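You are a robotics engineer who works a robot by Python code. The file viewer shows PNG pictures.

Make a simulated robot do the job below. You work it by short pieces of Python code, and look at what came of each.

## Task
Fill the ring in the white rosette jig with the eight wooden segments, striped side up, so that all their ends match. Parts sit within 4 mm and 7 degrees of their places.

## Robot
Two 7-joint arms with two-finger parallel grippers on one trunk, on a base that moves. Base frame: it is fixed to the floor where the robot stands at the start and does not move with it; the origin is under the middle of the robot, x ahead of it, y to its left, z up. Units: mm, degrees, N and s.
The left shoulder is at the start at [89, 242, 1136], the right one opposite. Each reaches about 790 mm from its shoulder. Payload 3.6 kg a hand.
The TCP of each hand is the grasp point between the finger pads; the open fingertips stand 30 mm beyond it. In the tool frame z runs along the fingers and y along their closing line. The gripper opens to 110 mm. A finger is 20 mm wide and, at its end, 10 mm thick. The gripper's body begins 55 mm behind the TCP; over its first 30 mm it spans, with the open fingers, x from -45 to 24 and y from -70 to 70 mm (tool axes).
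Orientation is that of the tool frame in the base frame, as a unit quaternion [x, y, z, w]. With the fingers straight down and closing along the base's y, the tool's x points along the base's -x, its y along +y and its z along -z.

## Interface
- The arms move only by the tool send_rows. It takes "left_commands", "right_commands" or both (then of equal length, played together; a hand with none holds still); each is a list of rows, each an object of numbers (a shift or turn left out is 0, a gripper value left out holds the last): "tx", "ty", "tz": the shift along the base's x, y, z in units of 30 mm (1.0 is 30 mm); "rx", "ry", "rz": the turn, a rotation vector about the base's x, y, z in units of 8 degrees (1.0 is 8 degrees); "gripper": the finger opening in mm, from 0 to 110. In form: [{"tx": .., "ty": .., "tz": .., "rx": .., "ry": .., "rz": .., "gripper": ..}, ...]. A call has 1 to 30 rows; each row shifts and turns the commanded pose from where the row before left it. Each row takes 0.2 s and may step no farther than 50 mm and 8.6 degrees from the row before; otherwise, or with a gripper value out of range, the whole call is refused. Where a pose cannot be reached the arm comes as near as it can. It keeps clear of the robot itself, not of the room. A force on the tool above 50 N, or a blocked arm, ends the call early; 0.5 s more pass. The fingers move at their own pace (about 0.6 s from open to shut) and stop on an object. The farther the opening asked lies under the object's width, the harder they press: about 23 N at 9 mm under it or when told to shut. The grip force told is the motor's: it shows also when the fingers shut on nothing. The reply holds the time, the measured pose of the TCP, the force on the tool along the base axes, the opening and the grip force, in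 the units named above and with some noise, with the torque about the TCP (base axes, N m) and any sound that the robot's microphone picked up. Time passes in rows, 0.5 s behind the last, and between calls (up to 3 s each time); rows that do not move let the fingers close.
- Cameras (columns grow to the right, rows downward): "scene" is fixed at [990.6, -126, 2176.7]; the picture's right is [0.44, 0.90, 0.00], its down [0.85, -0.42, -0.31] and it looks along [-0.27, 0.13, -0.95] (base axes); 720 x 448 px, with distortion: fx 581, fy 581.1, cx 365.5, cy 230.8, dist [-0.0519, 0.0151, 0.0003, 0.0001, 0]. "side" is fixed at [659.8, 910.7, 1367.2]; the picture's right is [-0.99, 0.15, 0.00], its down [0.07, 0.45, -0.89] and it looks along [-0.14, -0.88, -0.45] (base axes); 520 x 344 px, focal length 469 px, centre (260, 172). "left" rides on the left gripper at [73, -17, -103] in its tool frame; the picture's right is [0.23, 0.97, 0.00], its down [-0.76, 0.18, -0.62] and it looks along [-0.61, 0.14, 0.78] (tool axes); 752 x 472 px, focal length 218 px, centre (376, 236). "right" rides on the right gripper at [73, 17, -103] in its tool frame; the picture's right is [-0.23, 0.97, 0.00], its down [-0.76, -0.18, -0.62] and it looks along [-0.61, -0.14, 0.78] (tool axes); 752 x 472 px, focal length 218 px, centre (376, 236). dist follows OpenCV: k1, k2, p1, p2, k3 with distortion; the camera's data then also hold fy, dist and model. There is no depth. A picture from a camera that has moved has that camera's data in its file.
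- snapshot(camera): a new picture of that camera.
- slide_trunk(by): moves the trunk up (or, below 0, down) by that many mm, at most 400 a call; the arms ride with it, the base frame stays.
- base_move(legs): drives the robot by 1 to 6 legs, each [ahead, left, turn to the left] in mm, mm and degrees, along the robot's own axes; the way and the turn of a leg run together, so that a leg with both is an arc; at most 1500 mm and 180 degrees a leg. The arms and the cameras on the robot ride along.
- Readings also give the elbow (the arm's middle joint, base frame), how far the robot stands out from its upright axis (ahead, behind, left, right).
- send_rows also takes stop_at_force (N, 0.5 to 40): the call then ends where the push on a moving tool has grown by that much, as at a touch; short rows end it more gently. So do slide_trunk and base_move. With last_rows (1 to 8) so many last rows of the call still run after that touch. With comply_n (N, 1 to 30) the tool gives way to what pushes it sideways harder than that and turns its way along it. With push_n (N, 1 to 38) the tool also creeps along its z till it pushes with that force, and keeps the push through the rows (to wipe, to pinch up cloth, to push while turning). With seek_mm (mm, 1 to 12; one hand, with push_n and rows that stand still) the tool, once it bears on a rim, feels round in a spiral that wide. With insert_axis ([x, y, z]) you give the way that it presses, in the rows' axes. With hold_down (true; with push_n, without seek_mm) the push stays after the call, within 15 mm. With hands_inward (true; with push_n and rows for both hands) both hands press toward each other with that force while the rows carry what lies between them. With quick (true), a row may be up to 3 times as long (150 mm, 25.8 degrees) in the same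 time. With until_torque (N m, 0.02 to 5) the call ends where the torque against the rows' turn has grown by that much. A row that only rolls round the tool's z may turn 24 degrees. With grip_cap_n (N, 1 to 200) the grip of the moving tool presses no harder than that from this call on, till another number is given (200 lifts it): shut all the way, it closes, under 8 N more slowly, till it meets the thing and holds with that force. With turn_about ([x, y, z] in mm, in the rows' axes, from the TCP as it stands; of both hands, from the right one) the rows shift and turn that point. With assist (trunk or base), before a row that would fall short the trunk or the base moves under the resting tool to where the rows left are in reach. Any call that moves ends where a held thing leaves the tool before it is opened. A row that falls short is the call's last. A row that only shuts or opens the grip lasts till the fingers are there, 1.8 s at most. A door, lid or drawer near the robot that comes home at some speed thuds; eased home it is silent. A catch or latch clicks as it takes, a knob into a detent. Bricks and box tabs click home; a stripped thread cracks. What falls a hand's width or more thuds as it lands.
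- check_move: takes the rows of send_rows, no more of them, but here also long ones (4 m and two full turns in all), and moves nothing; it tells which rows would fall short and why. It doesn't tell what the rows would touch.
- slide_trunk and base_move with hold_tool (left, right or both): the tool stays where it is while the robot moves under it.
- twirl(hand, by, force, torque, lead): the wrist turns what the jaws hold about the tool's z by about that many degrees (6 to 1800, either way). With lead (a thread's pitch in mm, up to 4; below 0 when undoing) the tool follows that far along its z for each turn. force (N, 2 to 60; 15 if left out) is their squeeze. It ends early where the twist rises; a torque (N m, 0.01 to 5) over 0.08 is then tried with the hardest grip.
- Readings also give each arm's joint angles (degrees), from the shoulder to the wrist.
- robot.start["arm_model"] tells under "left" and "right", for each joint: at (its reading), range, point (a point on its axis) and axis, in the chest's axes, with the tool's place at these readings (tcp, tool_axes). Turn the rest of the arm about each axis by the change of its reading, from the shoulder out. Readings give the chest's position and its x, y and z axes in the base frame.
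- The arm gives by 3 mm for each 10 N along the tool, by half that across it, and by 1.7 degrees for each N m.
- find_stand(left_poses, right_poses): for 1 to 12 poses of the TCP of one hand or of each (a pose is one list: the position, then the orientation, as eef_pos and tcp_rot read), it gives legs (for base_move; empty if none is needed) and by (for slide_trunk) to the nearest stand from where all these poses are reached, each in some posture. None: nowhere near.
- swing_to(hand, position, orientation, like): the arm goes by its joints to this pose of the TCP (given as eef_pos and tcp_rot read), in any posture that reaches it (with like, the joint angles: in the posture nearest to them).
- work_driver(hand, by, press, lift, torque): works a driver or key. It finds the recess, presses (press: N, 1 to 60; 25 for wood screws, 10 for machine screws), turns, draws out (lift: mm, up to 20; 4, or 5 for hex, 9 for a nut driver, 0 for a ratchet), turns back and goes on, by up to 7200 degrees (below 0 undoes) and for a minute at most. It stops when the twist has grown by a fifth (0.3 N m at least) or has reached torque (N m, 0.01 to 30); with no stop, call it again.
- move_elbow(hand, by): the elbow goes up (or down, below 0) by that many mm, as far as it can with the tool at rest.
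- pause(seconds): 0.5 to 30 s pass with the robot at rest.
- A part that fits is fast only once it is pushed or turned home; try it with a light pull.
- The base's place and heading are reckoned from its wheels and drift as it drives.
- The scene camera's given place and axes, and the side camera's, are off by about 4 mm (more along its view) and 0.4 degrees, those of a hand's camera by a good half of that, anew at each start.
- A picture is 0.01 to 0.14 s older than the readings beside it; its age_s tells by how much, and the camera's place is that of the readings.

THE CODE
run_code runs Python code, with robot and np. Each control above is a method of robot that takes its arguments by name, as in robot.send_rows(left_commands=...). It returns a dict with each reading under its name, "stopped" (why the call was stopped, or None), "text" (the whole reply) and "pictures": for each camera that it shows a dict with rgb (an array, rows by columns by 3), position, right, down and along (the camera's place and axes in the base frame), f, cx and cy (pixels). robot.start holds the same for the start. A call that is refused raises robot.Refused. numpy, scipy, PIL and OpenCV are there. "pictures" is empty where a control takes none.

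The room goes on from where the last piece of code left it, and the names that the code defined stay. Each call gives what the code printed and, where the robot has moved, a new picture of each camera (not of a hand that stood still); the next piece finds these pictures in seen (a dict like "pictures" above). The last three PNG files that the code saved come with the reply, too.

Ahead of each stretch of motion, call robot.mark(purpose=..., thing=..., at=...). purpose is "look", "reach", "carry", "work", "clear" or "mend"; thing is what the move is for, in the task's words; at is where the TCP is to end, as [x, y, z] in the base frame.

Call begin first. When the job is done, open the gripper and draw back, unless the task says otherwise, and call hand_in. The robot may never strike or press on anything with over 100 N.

Request:
begin()

```text
The code runs in /workdir/runs/start0.
time_s: 0.0
left_eef_pos: [470.0, 215.9, 1152.2]
left_tcp_rot: [-0.001, 1.0, 0.0, -0.001]
left_ft_force: [0.0, 0.0, -0.1]
left_torque: [-0.04, 0.0, -0.01]
left_finger_gap: 110.0
left_gripper_force: 0.1
left_joint angles: [136.0, 43.4, -98.7, 99.1, 162.1, -126.4, 101.2]
left_elbow: [296.6, 434.6, 1271.5]
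right_eef_pos: [414.7, -197.5, 1149.1]
right_tcp_rot: [0.0, 1.0, 0.001, -0.001]
right_ft_force: [-0.5, 0.2, 0.5]
right_torque: [0.0, 0.02, 0.01]
right_finger_gap: 110.1
right_gripper_force: 0.1
right_joint angles: [132.9, 46.3, -89.6, 111.3, -107.2, 129.5, -158.1]
right_elbow: [287.9, -444.5, 1261.2]
trunk travel left (down, up): [-253.0, 510.0]
robot x, y, heading: [1.9, 1.2, -0.0]
stands out: [526.0, 270.0, 504.0, 509.0]
chest position: [70.0, -0.4, 1139.3]
chest axes: [[0.9811, 0.0, -0.1936], [0.0, 1.0, 0.0], [0.1936, 0.0, 0.9811]]
at 0 s; pictures: scene, right, left, side
```

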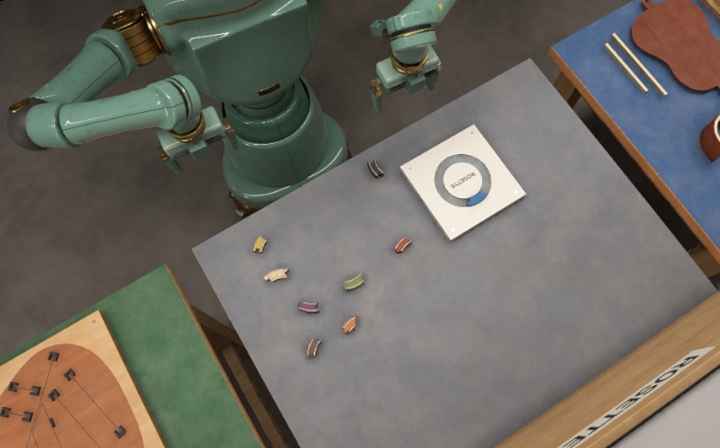

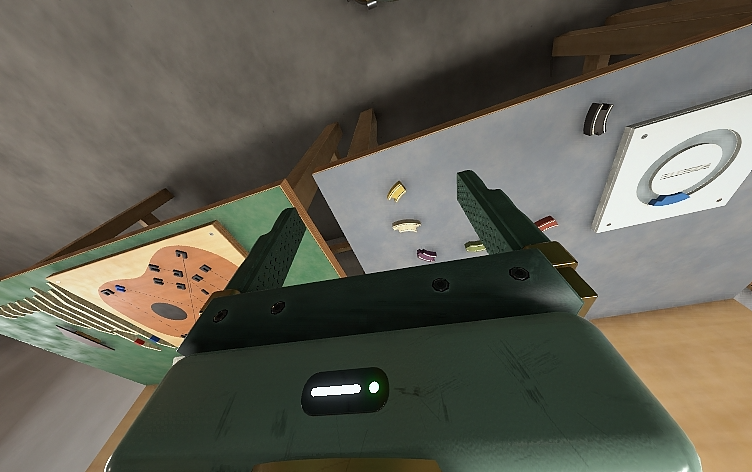

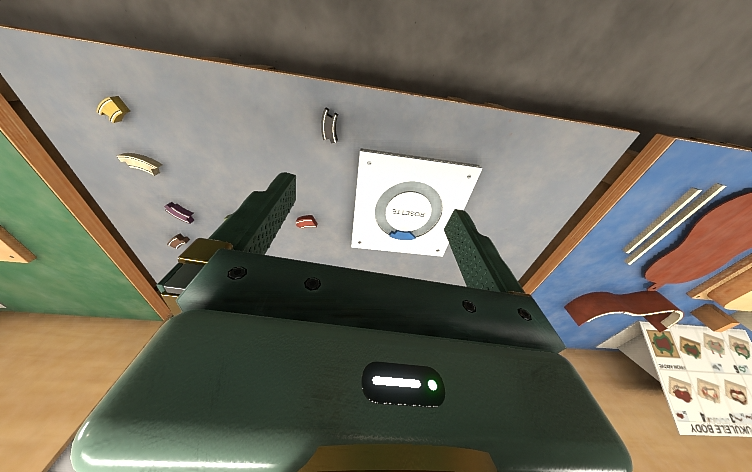

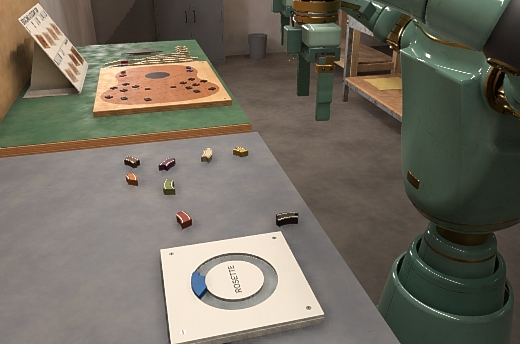

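```python
import cv2, numpy as np
from PIL import Image
S=robot.start
print(S.keys())
P=S['pictures']
for k,v in P.items():
    print(k,{a:(b if a!='rgb' else b.shape) for a,b in v.items()})
def crop(p,x0,y0,x1,y1,s,name):
    im=p['rgb'][y0:y1,x0:x1]
    im=cv2.resize(im,None,fx=s,fy=s,interpolation=cv2.INTER_CUBIC)
    Image.fromarray(im).save(name)
crop(P['scene'],235,215,425,375,6,'a.png')
crop(P['scene'],355,115,535,265,6,'b.png')
crop(P['side'],110,135,340,340,5,'c.png')
print(S['arm_model'])
```

```text
dict_keys(['stopped', 'text', 'time_s', 'left_eef_pos', 'left_tcp_rot', 'left_ft_force', 'left_torque', 'left_finger_gap', 'left_gripper_force', 'left_joint angles', 'left_elbow', 'right_eef_pos', 'right_tcp_rot', 'right_ft_force', 'right_torque', 'right_finger_gap', 'right_gripper_force', 'right_joint angles', 'right_elbow', 'trunk travel left (down, up)', 'robot x, y, heading', 'stands out', 'chest position', 'chest axes', 'pictures', 'arm_model'])
scene {'position': array([ 990.6, -126. , 2176.7]), 'right': array([0.4404, 0.8978, 0.    ]), 'down': array([ 0.855 , -0.4194, -0.3052]), 'along': array([-0.274 ,  0.1344, -0.9523]), 'f': 581.0, 'cx': 365.5, 'cy': 230.8, 'fy': 581.1, 'dist': array([-0.0519,  0.0151,  0.0003,  0.0001,  0.    ]), 'model': 'radial', 'age_s': 0.036, 'rgb': (448, 720, 3)}
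right {'position': array([ 342. , -180.7, 1251.9]), 'right': array([ 2.262e-01,  9.741e-01, -9.000e-04]), 'down': array([ 0.7617, -0.1764,  0.6235]), 'along': array([ 0.6072, -0.1417, -0.7818]), 'f': 218.5, 'cx': 376.0, 'cy': 236.0, 'age_s': 0.018, 'rgb': (472, 752, 3)}
left {'position': array([ 397.1,  198.9, 1254.6]), 'right': array([-0.229 ,  0.9734,  0.0012]), 'down': array([0.7621, 0.1785, 0.6224]), 'along': array([ 0.6056,  0.1434, -0.7827]), 'f': 218.5, 'cx': 376.0, 'cy': 236.0, 'age_s': 0.017, 'rgb': (472, 752, 3)}
side {'position': array([ 659.8,  910.7, 1367.2]), 'right': array([-0.9882,  0.1534,  0.    ]), 'down': array([ 0.0697,  0.4491, -0.8908]), 'along': array([-0.1367, -0.8802, -0.4544]), 'f': 469.2, 'cx': 260.0, 'cy': 172.0, 'age_s': 0.031, 'rgb': (344, 520, 3)}
{'left': {'at': [136.01, 43.39, -98.75, 99.07, 162.14, -126.38, 101.22], 'range': [[-66.0, 170.0], [-23.0, 147.0], [-147.0, 147.0], [2.0, 144.0], [-164.0, 164.0], [-164.0, 164.0], [-172.0, 172.0]], 'point': [[19.3, 173.7, 0.2], [19.3, 241.7, 0.2], [66.5, 306.0, 49.1], [193.6, 435.1, 174.5], [256.4, 376.2, 218.6], [353.1, 216.2, 276.6], [363.8, 216.1, 222.6]], 'axis': [[0.0, -1.0, 0.0], [-0.7198, 0.0, 0.6942], [-0.5044, -0.687, -0.5231], [0.6389, 0.1105, -0.7613], [-0.4941, 0.8175, -0.2959], [-0.9303, 0.1676, 0.3262], [-0.1936, 0.0001, 0.9811]], 'slides': [False, False, False, False, False, False, False], 'tcp': [389.9, 216.1, 90.2], 'tool_axes': [[-0.9811, -0.0011, -0.1936], [-0.001, 1.0, -0.0003], [0.1936, -0.0001, -0.9811]]}, 'right': {'at': [132.88, 46.27, -89.64, 111.34, -107.22, 129.53, -158.11], 'range': [[-66.0, 170.0], [-23.0, 147.0], [-147.0, 147.0], [2.0, 144.0], [-164.0, 164.0], [-164.0, 164.0], [-172.0, 172.0]], 'point': [[19.3, -173.7, 0.2], [19.3, -241.7, 0.2], [66.7, -309.3, 44.2],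 [192.6, -447.0, 161.5], [240.0, -375.7, 206.4], [299.7, -198.1, 263.4], [310.3, -198.1, 209.5]], 'axis': [[0.0, -1.0, 0.0], [0.6809, 0.0, -0.7324], [0.5063, -0.7226, 0.4707], [-0.6842, -0.0043, 0.7293], [0.3047, 0.9068, 0.2912], [-0.2203, 0.8033, -0.5534], [0.1932, -0.0003, -0.9812]], 'slides': [False, False, False, False, False, False, False], 'tcp': [336.4, -198.2, 77.0], 'tool_axes': [[-0.9812, -0.0003, -0.1932], [-0.0002, 1.0, -0.0003], [0.1932, -0.0003, -0.9812]]}}
at 0 s; pictures: a.png, b.png, c.png
```

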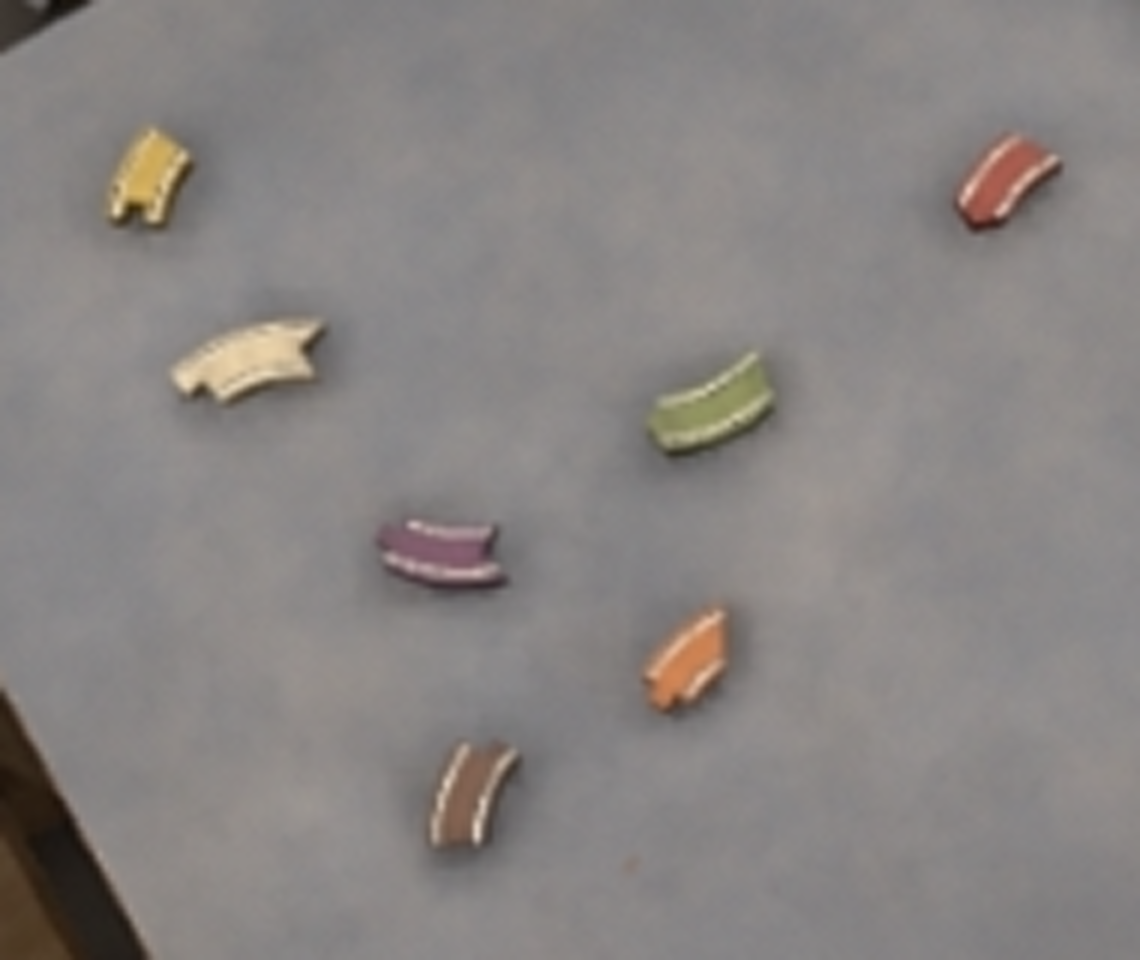

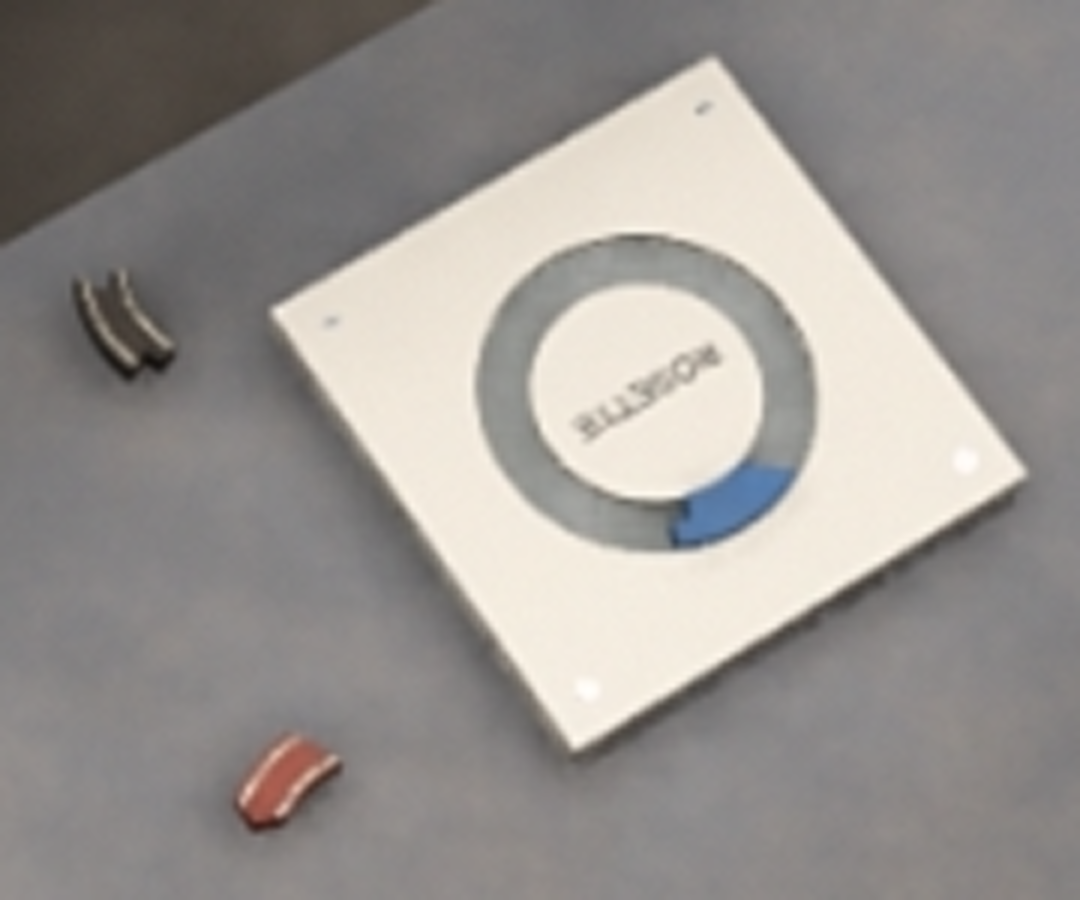

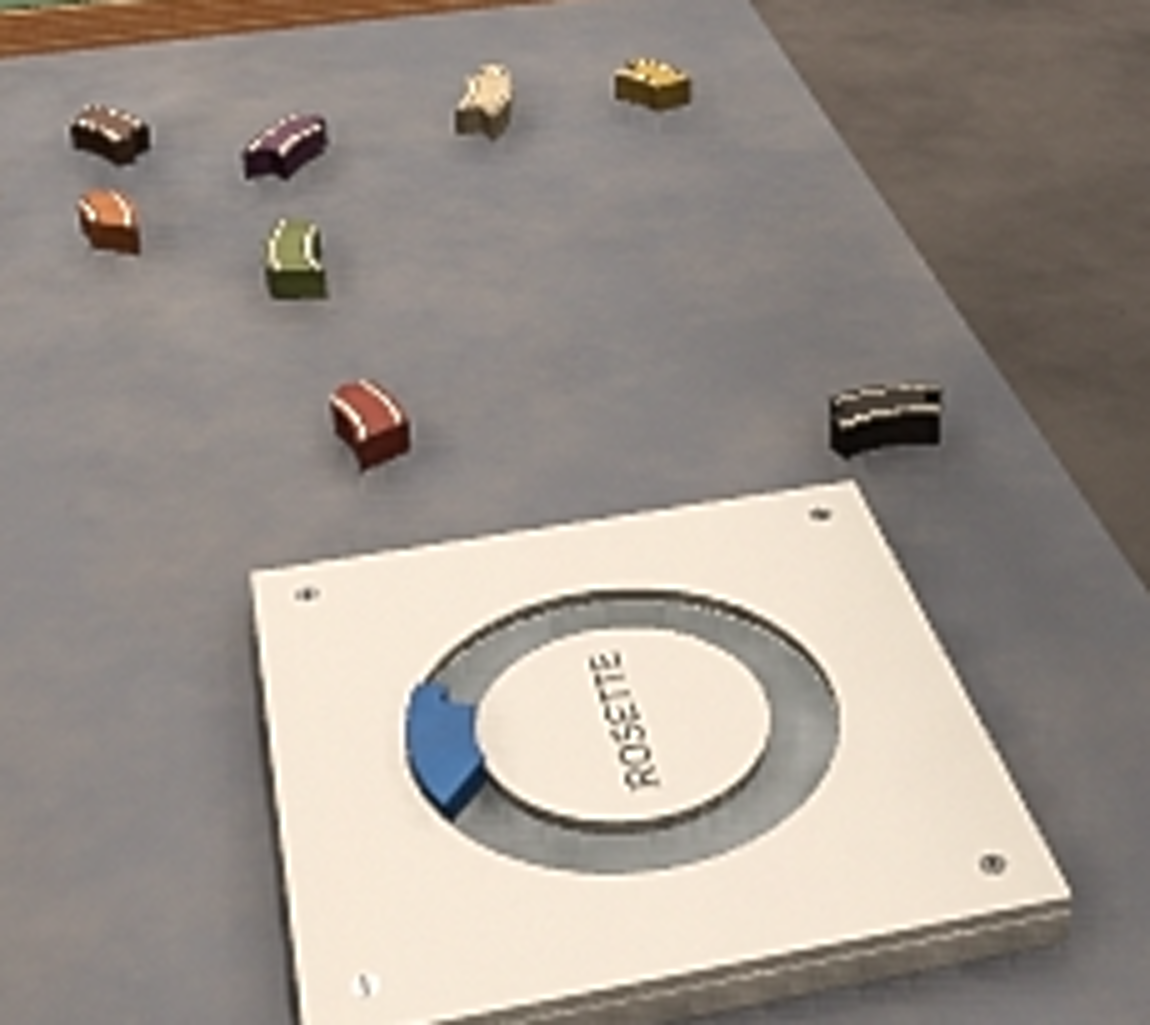

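```python
def snap(cam,n=1):
    ims=[];
    for i in range(n):
        r=robot.snapshot(camera=cam); p=r['pictures'][cam]; ims.append(p['rgb'].astype(float))
    p=dict(p); p['avg']=np.mean(ims,0); p['rgb']=np.clip(p['avg']+.5,0,255).astype(np.uint8); p['std']=np.std(ims,0).mean()
    return p
import time
t=time.time()
A={c:snap(c,8) for c in ['scene','side','left','right']}
print(time.time()-t)
for c in A: print(c,A[c]['std'],A[c]['position'],A[c]['along'])
crop(A['left'],280,90,500,270,5,'a.png')
crop(A['right'],520,80,752,250,5,'b.png')
crop(A['left'],80,80,220,260,6,'c.png')
```

```text
8.012879133224487
scene 0.6906381060144144 [ 990.6 -126.  2176.7] [-0.274   0.1344 -0.9523]
side 0.6953682167044094 [ 659.8  910.7 1367.2] [-0.1367 -0.8802 -0.4544]
left 4.630763729409828 [ 397.1  198.9 1254.6] [ 0.6056  0.1434 -0.7827]
right 3.287847474134872 [ 342.  -180.7 1251.9] [ 0.6072 -0.1417 -0.7818]
at 0 s; pictures: a.png, b.png, c.png
```

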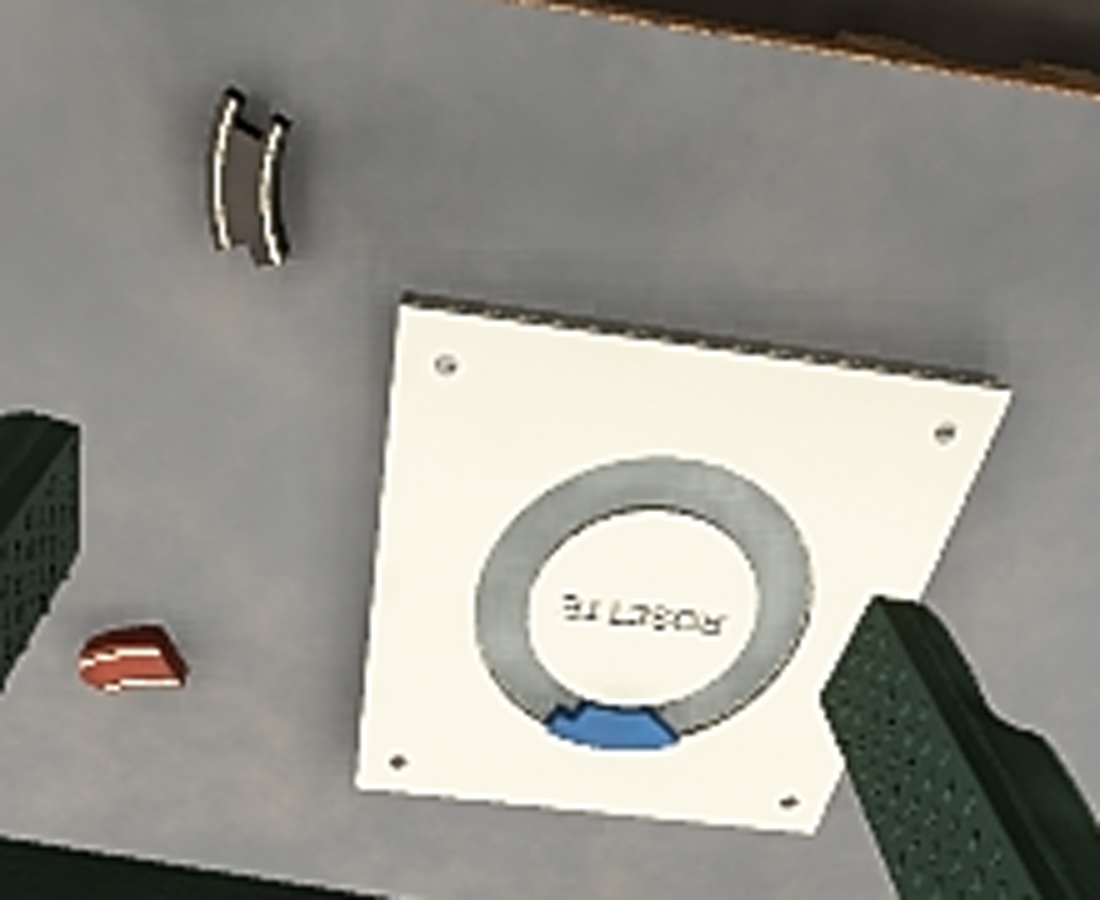

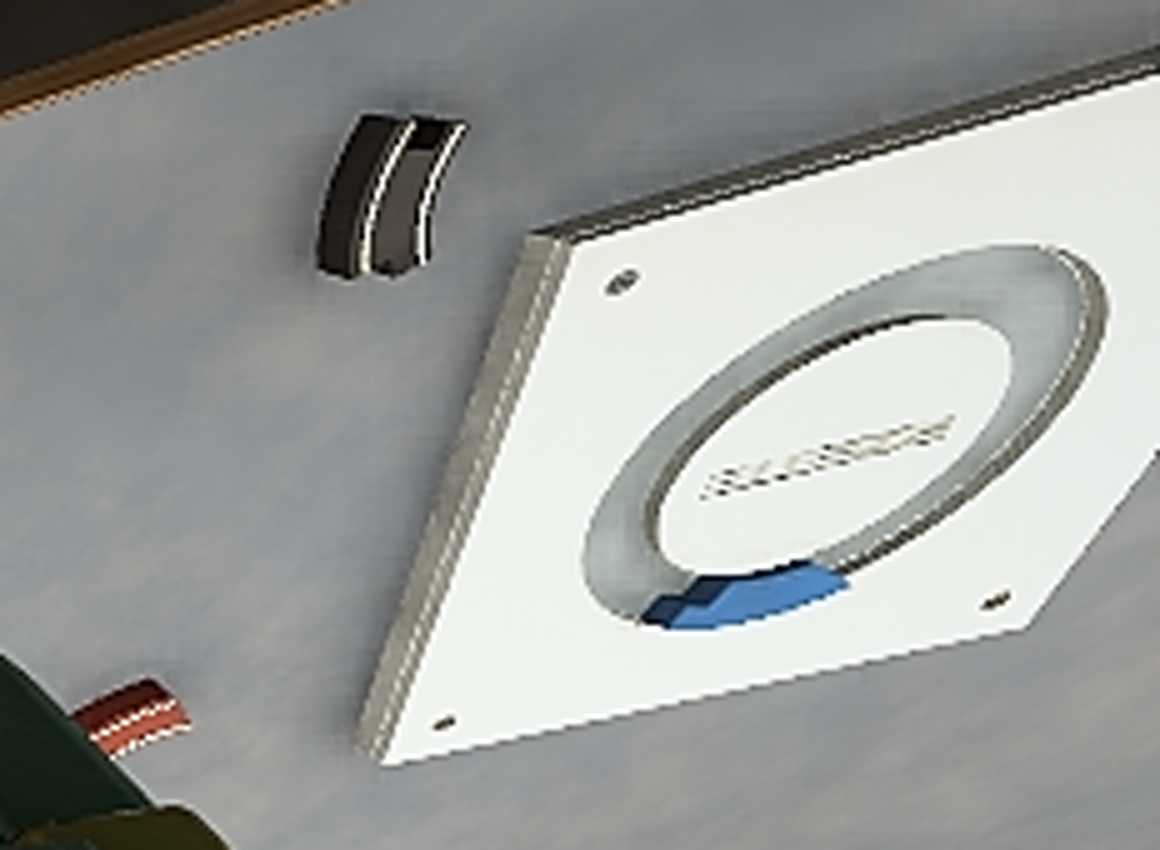

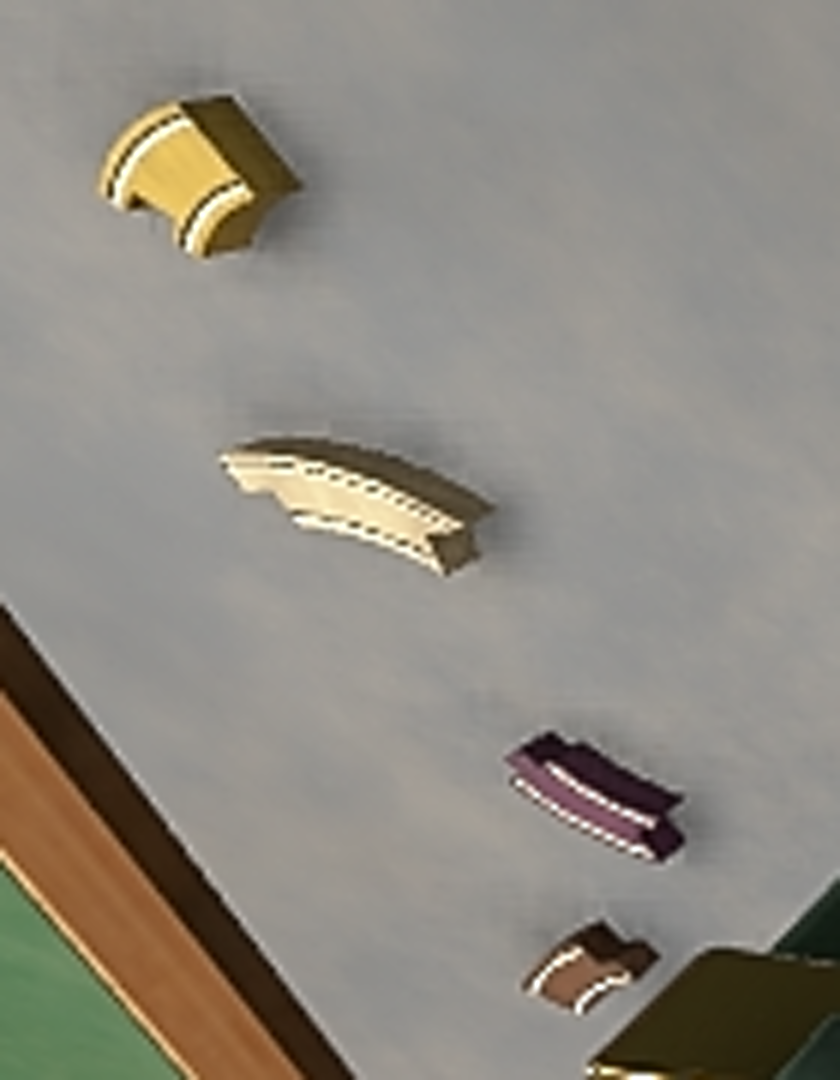

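```python
from scipy.optimize import least_squares
from scipy.spatial.transform import Rotation as Rot
def camR(p):
    M=np.array([p['right'],p['down'],p['along']],float)
    U,_,Vt=np.linalg.svd(M); return U@Vt
def proj(p,X):
    # continuous pixel coords (pixel centre = idx+0.5)
    X=np.asarray(X,float); c=(X-p['position'])@camR(p).T
    x=c[...,0]/c[...,2]; y=c[...,1]/c[...,2]
    if 'dist' in p:
        k1,k2,p1,p2,k3=p['dist']; r2=x*x+y*y; k=1+k1*r2+k2*r2**2+k3*r2**3
        x,y=x*k+2*p1*x*y+p2*(r2+2*x*x), y*k+p1*(r2+2*y*y)+2*p2*x*y
    return np.stack([p['cx']+p['f']*x,p['cy']+p.get('fy',p['f'])*y],-1)
def ray(p,uv):
    uv=np.asarray(uv,float)
    x=(uv[...,0]-p['cx'])/p['f']; y=(uv[...,1]-p['cy'])/p.get('fy',p['f'])
    if 'dist' in p:
        k1,k2,p1,p2,k3=p['dist']; x0,y0=x.copy(),y.copy()
        for i in range(10):
            r2=x*x+y*y; k=1+k1*r2+k2*r2**2+k3*r2**3
            x,y=(x0-2*p1*x*y-p2*(r2+2*x*x))/k,(y0-p1*(r2+2*y*y)-2*p2*x*y)/k
    d=np.stack([x,y,np.ones_like(x)],-1)@camR(p)
    return d/np.linalg.norm(d,axis=-1,keepdims=True)
def onz(p,uv,z):
    d=ray(p,uv); t=(z-p['position'][2])/d[...,2]
    return p['position']+d*t[...,None]
def tri(obs):
    M=np.zeros((3,3)); b=np.zeros(3)
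    for p,uv in obs:
        d=ray(p,uv); Q=np.eye(3)-np.outer(d,d); M+=Q; b+=Q@p['position']
    X=np.linalg.solve(M,b)
    return X,[np.round(proj(p,X)-uv,1) for p,uv in obs]
def c2(x0,y0,s,pts): return [None if q is None else np.array([x0+q[0]/s,y0+q[1]/s]) for q in pts]
# corners: near-right, near-left, far-left, far-right ; screws the same order
O={'scene':c2(355,115,6,[(270,312),(714,55),(1028,472),(573,752),(331,322),(704,107),(965,460),(588,689)]),
'side':c2(110,135,5,[(853,481),(1072,896),None,(251,573),(820,514),(992,863),(366,985),(307,594)]),
'left':c2(280,90,5,[(401,305),(1012,392),(813,834),(356,786),(446,365),(945,432),(789,802),(398,762)]),
'right':c2(520,80,5,[(574,244),None,(1026,626),(385,766),(622,282),None,(996,600),(444,723)])}
for i in range(8):
    print(i,*tri([(A[c],O[c][i]) for c in O if O[c][i] is not None]))
    if O['right'][i] is not None: print('   LR',tri([(A[c],O[c][i]) for c in ['left','right']])[0])
def rect(p,x0,x1,y0,y1,z,res):
    # top view: image up = +x, image left = +y
    xs=np.arange(x1,x0,-res)-res/2; ys=np.arange(y1,y0,-res)-res/2
    X,Y=np.meshgrid(xs,ys,indexing='ij')
    uv=proj(p,np.stack([X,Y,np.full_like(X,z)],-1))-0.5
    src=p['avg'].astype(np.float32) if 'avg' in p else p['rgb'].astype(np.float32)
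    return np.clip(cv2.remap(src,uv[...,0].astype(np.float32),uv[...,1].astype(np.float32),cv2.INTER_CUBIC),0,255).astype(np.uint8)
```

```text
0 [512.82517925 201.44124883 877.76992605] [array([-0.1,  2.4]), array([-0.9, -1.2]), array([ 1.2, -2.2]), array([ 3.9, -1.7])]
   LR [516.91766656 200.36176485 874.39947186]
1 [491.18466194 420.29063911 879.6535465 ] [array([-0.1,  2.4]), array([-1. , -1.8]), array([ 4.2, -2.2])]
2 [708.29583368 436.96944481 882.81800285] [array([-1.6,  2.6]), array([ 1.5, -0.3]), array([ 4.2, -0.2])]
   LR [711.62489316 435.87245095 879.36813951]
3 [729.98712489 222.15696965 877.96042812] [array([-0.3,  2.3]), array([-0.5, -2.2]), array([ 1.2, -1. ]), array([ 2. , -1.2])]
   LR [733.70076654 220.06029792 877.37023203]
4 [528.59224433 220.93412758 878.81509685] [array([-0.2,  2.6]), array([-0.8, -1.5]), array([ 1.5, -2.2]), array([ 3.9, -1.7])]
   LR [532.75953704 219.47521901 875.97367259]
5 [510.40974527 404.21816255 880.20522778] [array([-0.2,  2.4]), array([-0.7, -1.9]), array([ 3.9, -1.9])]
6 [693.05026728 420.87008466 878.26032599] [array([-0.6,  2.7]), array([-1.3, -2.4]), array([ 2.1, -1. ]), array([ 3.1, -1.3])]
   LR [695.70260608 416.97691773 878.74558337]
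7 [710.52833734 238.49092383 878.41681135] [array([-0.6,  2.6]), array([-0.5, -2.1]), array([ 1.4, -1.1]), array([ 2.8, -1.1])]
   LR [714.99516516 236.2899134  876.76215899]
at 0 s; pictures: none, as the robot has not moved
```

```python
crop(A['right'],375,170,495,275,9,'a.png')
im=rect(A['scene'],400,800,-250,180,876,0.35); Image.fromarray(im).save('b.png')
im=rect(A['left'],400,800,-250,180,876,0.35); Image.fromarray(im).save('c.png')
```

```text
at 0 s; pictures: a.png, b.png, c.png
```

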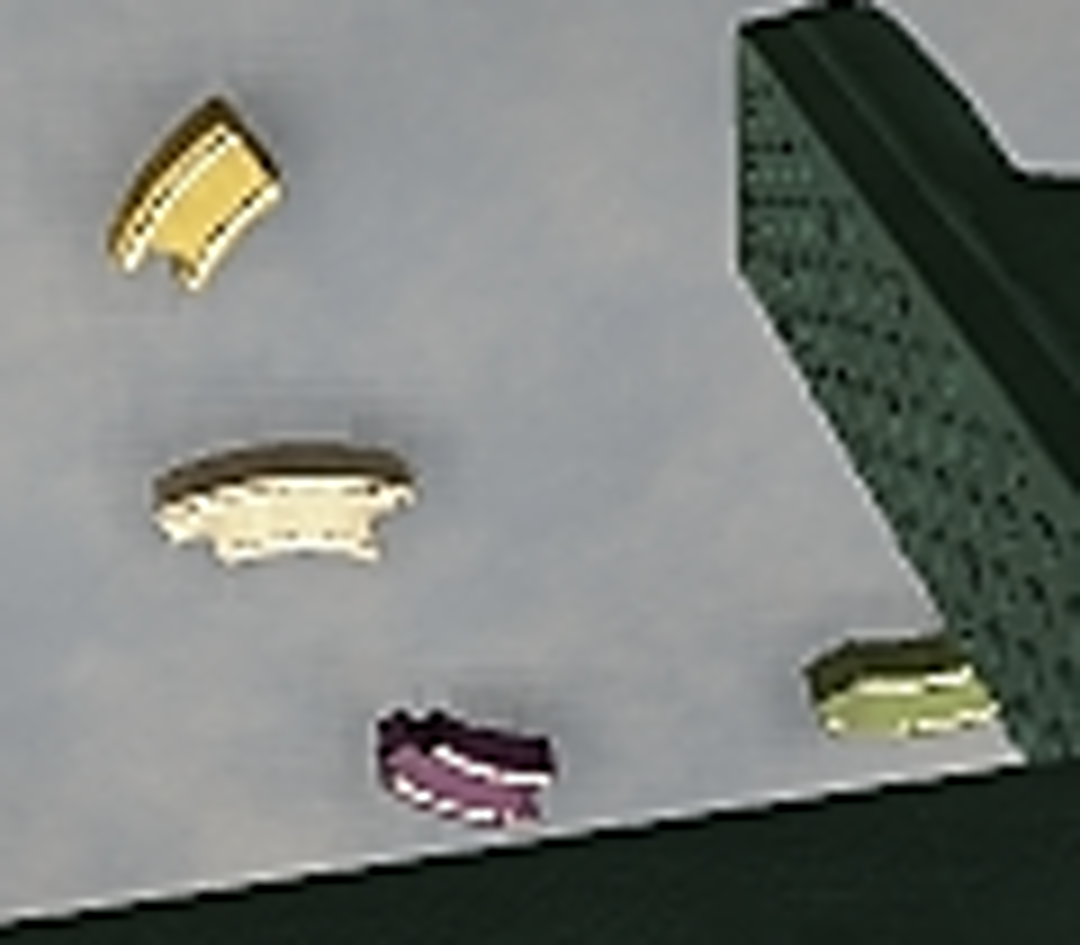

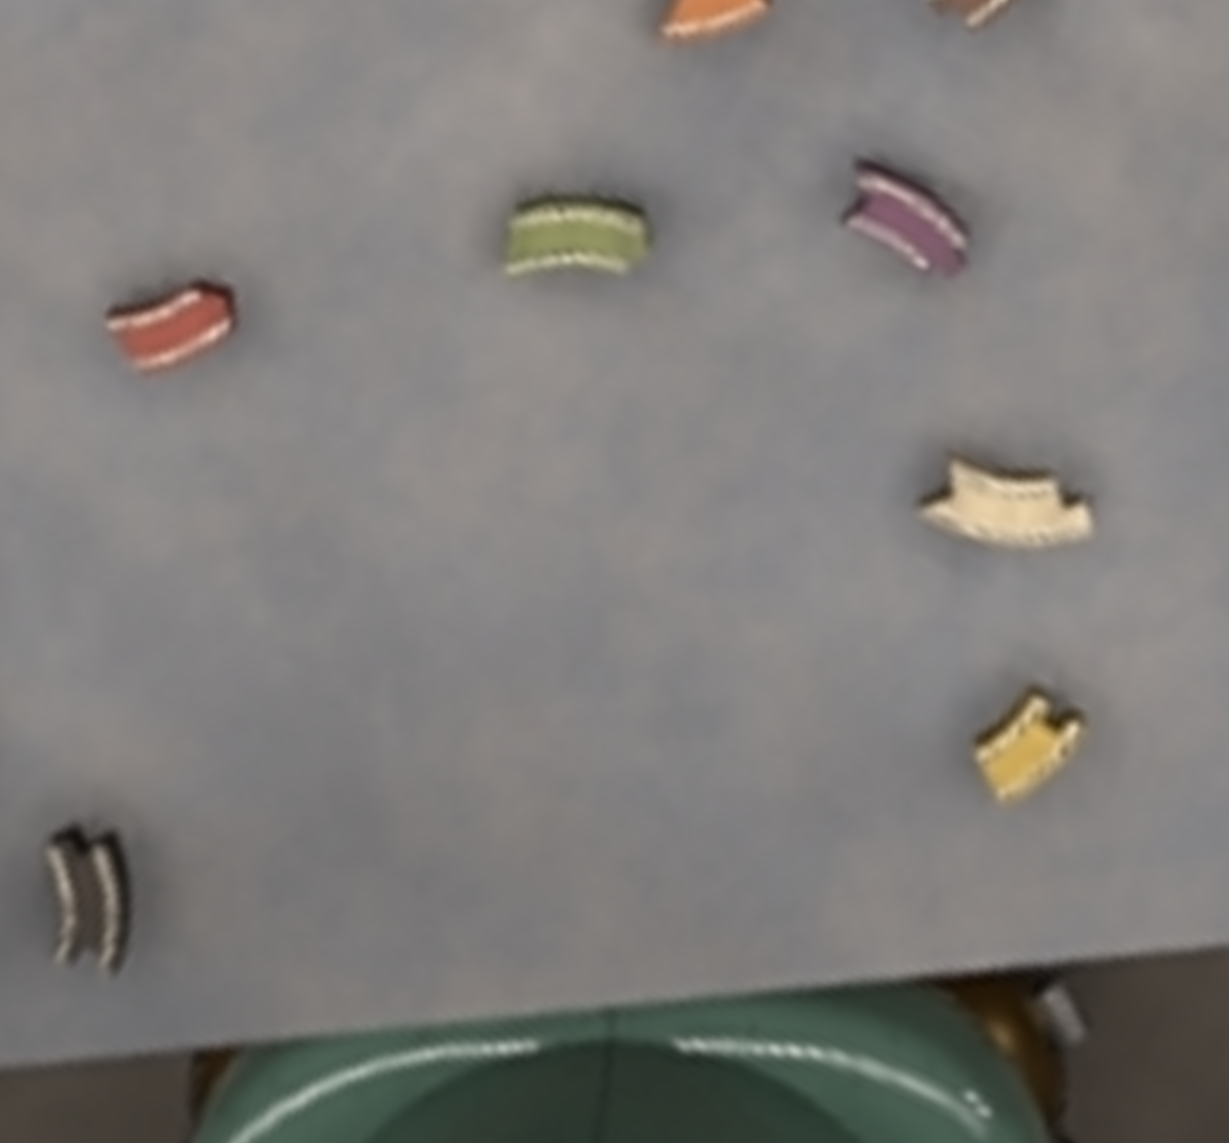

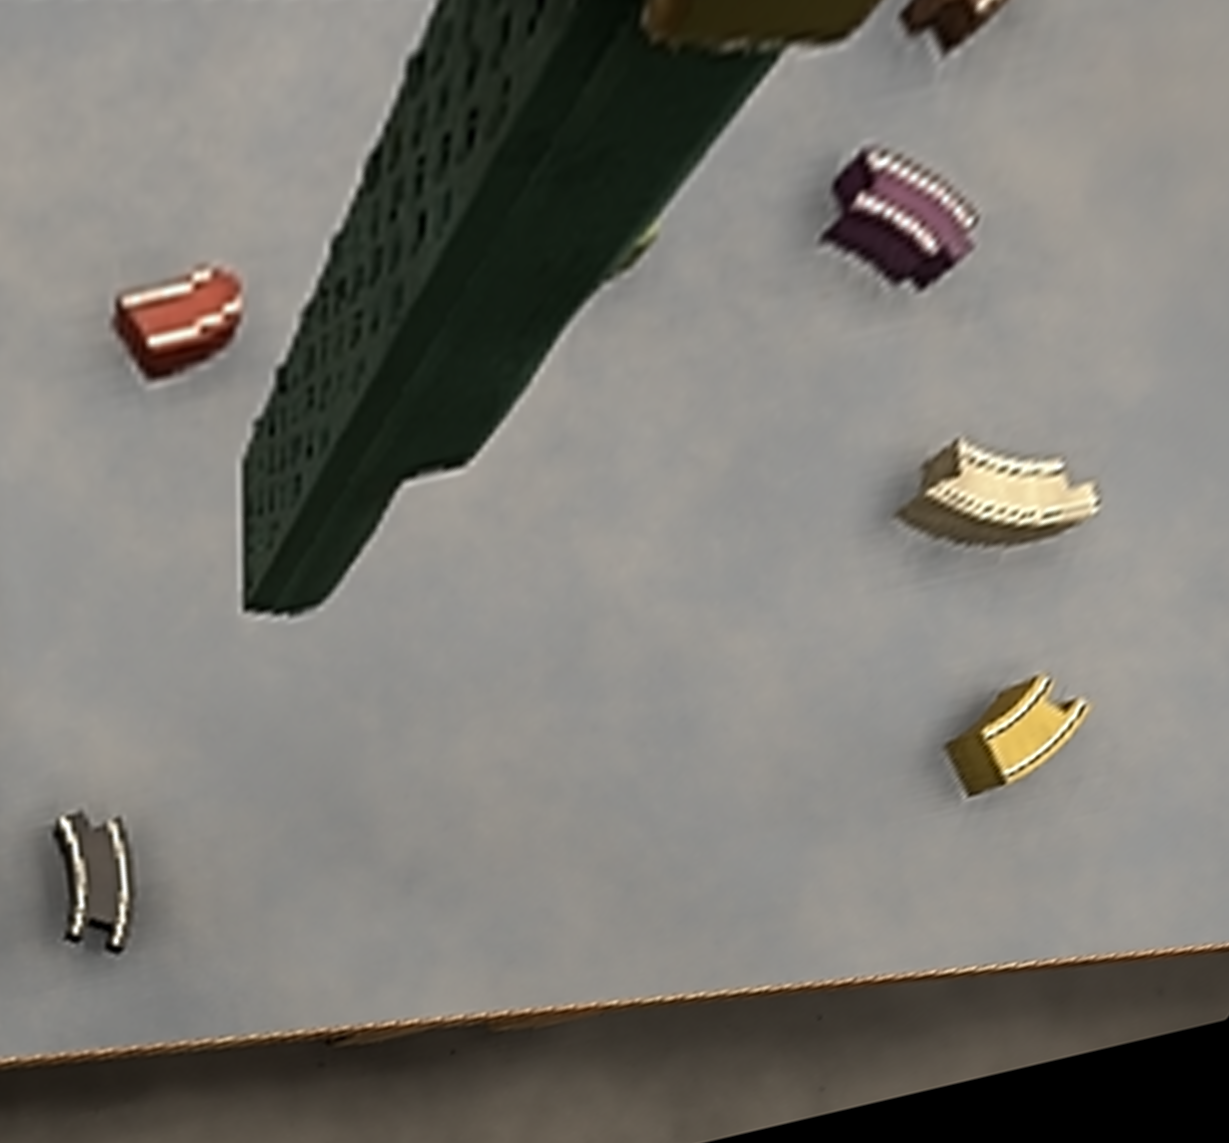

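```python
ims=[rect(A[c],530,700,235,405,877,0.28) for c in ['scene','side','left','right']]
Image.fromarray(np.vstack([np.hstack(ims[:2]),np.hstack(ims[2:])])).save('a.png')
ims=[rect(A[c],680,860,-200,20,876,0.33) for c in ['scene','side','left','right']]
Image.fromarray(np.vstack([np.hstack(ims[:2]),np.hstack(ims[2:])])).save('b.png')
```

```text
at 0 s; pictures: a.png, b.png
```

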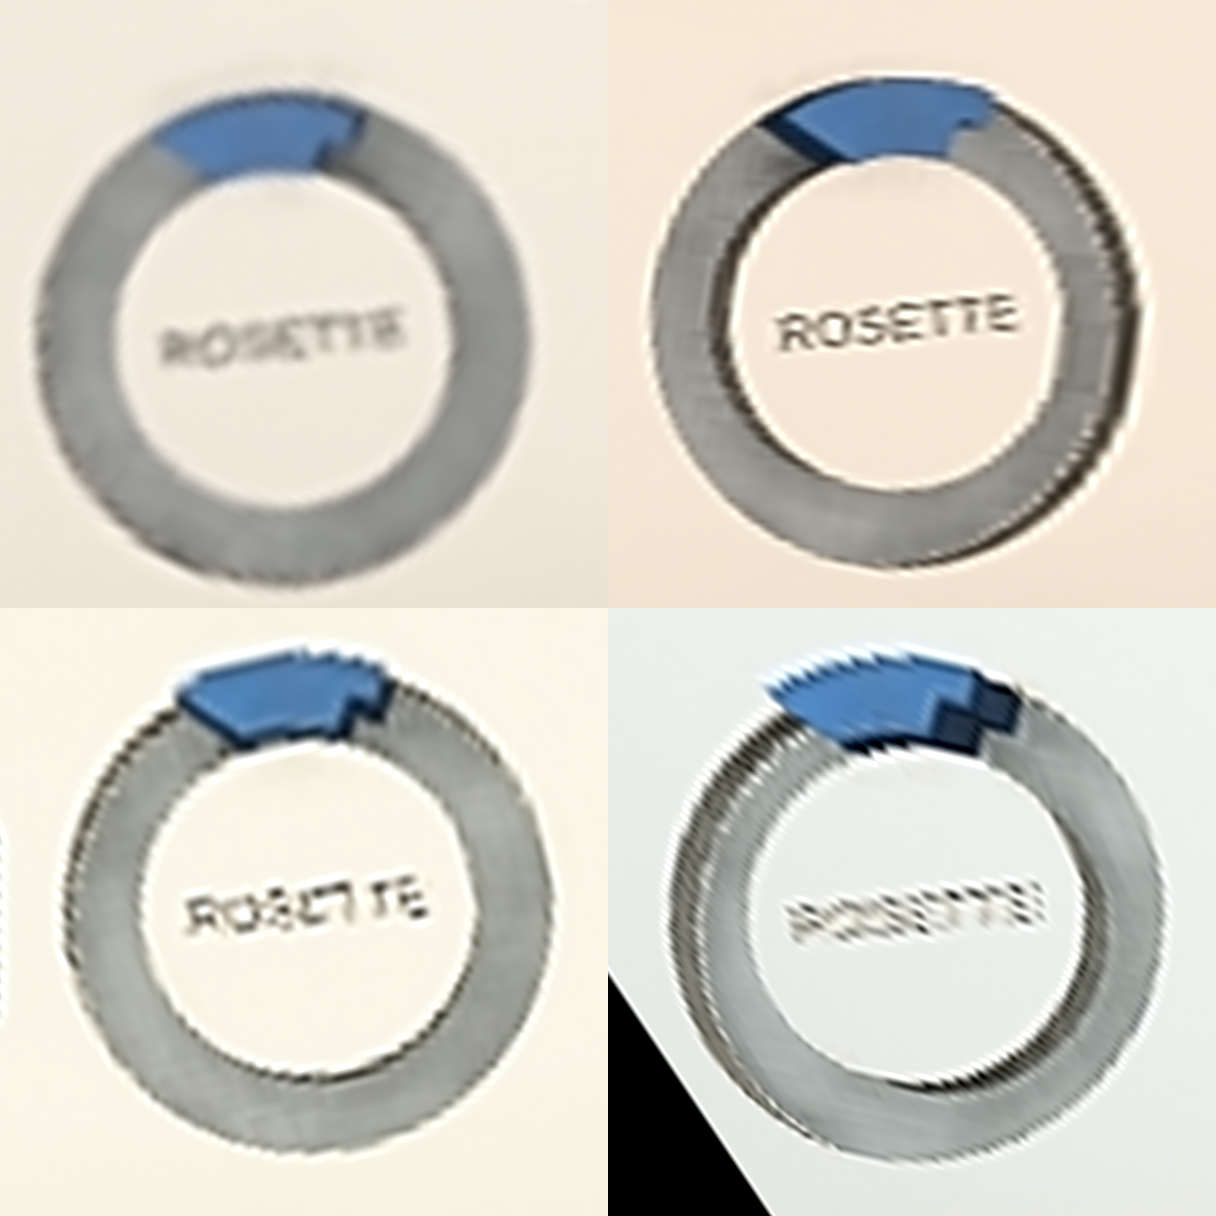

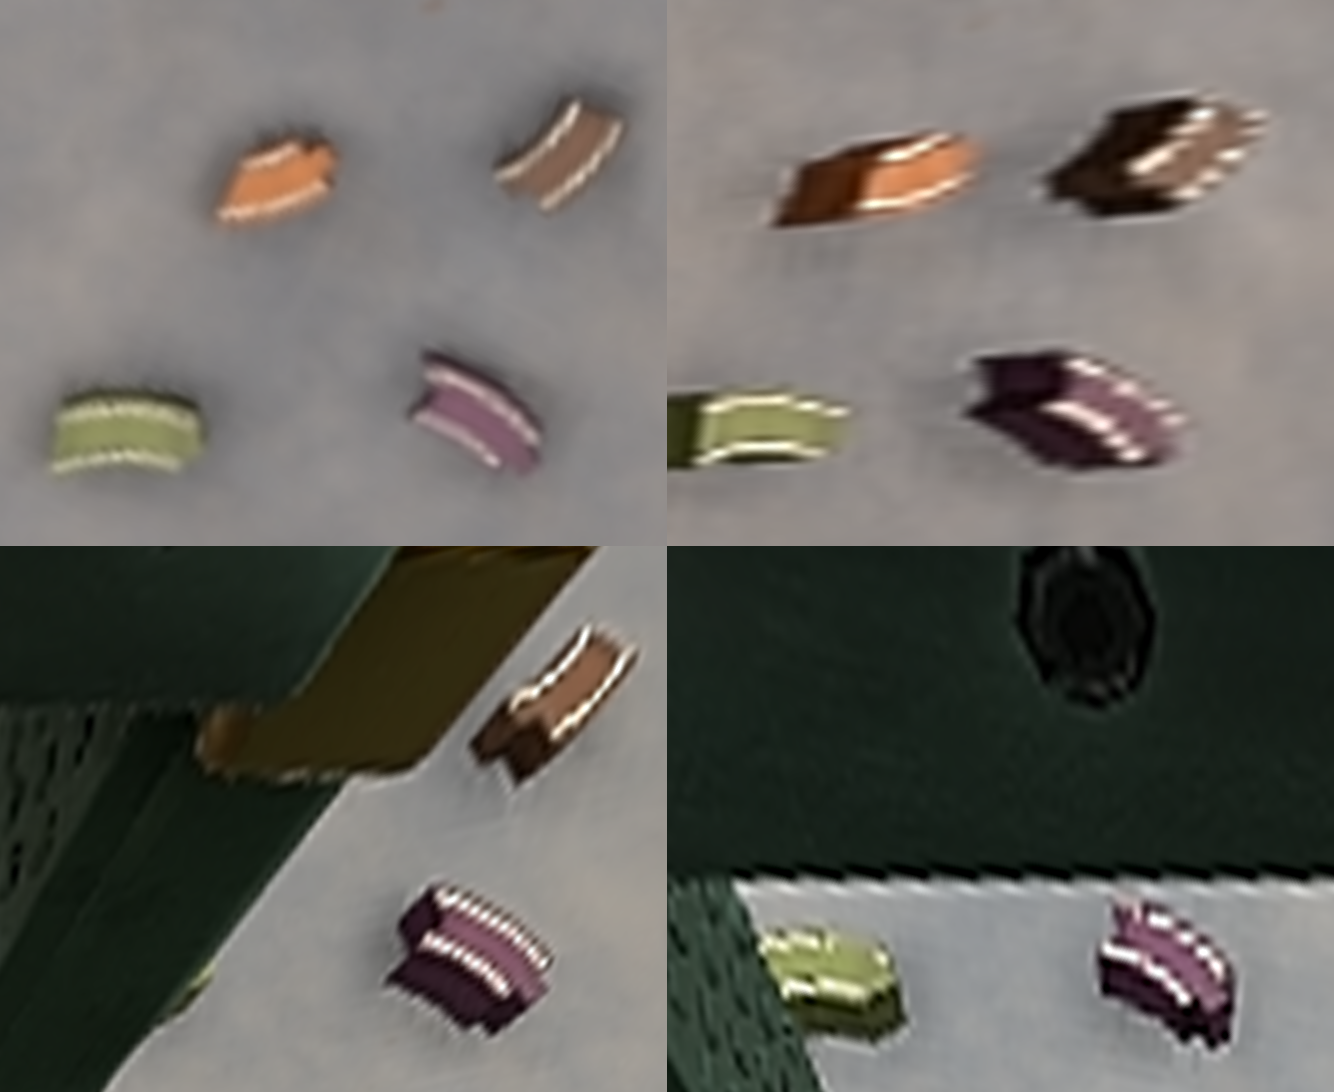

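```python
R0=Rot.from_quat([0,1,0,0])
def Rt(psi): return Rot.from_euler('z',psi,degrees=True)*R0
def pose(x,y,z,psi): return [x,y,z]+list(Rt(psi).as_quat())
C=np.array([622,318.])
PL={'black':(491,146,-82,-37),'orange':(806,-73,-158,-75),'green':(723,-24,0,-116),'purple':(729,-140,-33,-160),
'yellow':(544,-182,225,162),'brown':(815,-168,230,127),'cream':(628,-175,175,85),'red':(692,117,205,44)}
psi0={'black':8,'orange':-68,'green':90,'purple':57,'yellow':-45,'brown':140,'cream':85,'red':115}
picks={};places={}
for k,(x,y,a,b) in PL.items():
    picks[k]=pose(x,y,900,psi0[k]); places[k]=pose(*(C+58*np.array([np.cos(np.radians(b)),np.sin(np.radians(b))])),910,psi0[k]+b-a)
ps=list(picks.values())+[places[k] for k in ['red','cream','purple','black']]
for h in ['left','right']:
    r=robot.find_stand(**{h+'_poses':ps}); print(h,r)
r=robot.find_stand(left_poses=[picks['black'],picks['red'],places['black'],places['red']],right_poses=[d[k] for d in (picks,places) for k in ['orange','green','purple','yellow','brown','cream']]);print(r)
crop(A['side'],260,0,520,344,3,'a.png')
crop(A['scene'],150,0,560,300,3,'b.png')
```

```text
left {'stopped': None, 'text': 'legs: [[150.0, -150.0, 0.0], [0.0, 0.0, -30.0]]\nby: -200.0', 'legs': [[150.0, -150.0, 0.0], [0.0, 0.0, -30.0]], 'by': -200.0, 'pictures': {}}
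right {'stopped': None, 'text': 'legs: [[150.0, 150.0, 0.0], [0.0, 0.0, 15.0]]\nby: -100.0', 'legs': [[150.0, 150.0, 0.0], [0.0, 0.0, 15.0]], 'by': -100.0, 'pictures': {}}
{'stopped': None, 'text': 'legs: [[300.0, 300.0, 0.0]]\nby: 100.0', 'legs': [[300.0, 300.0, 0.0]], 'by': 100.0, 'pictures': {}}
at 0 s; pictures: scene, side, a.png, b.png
```

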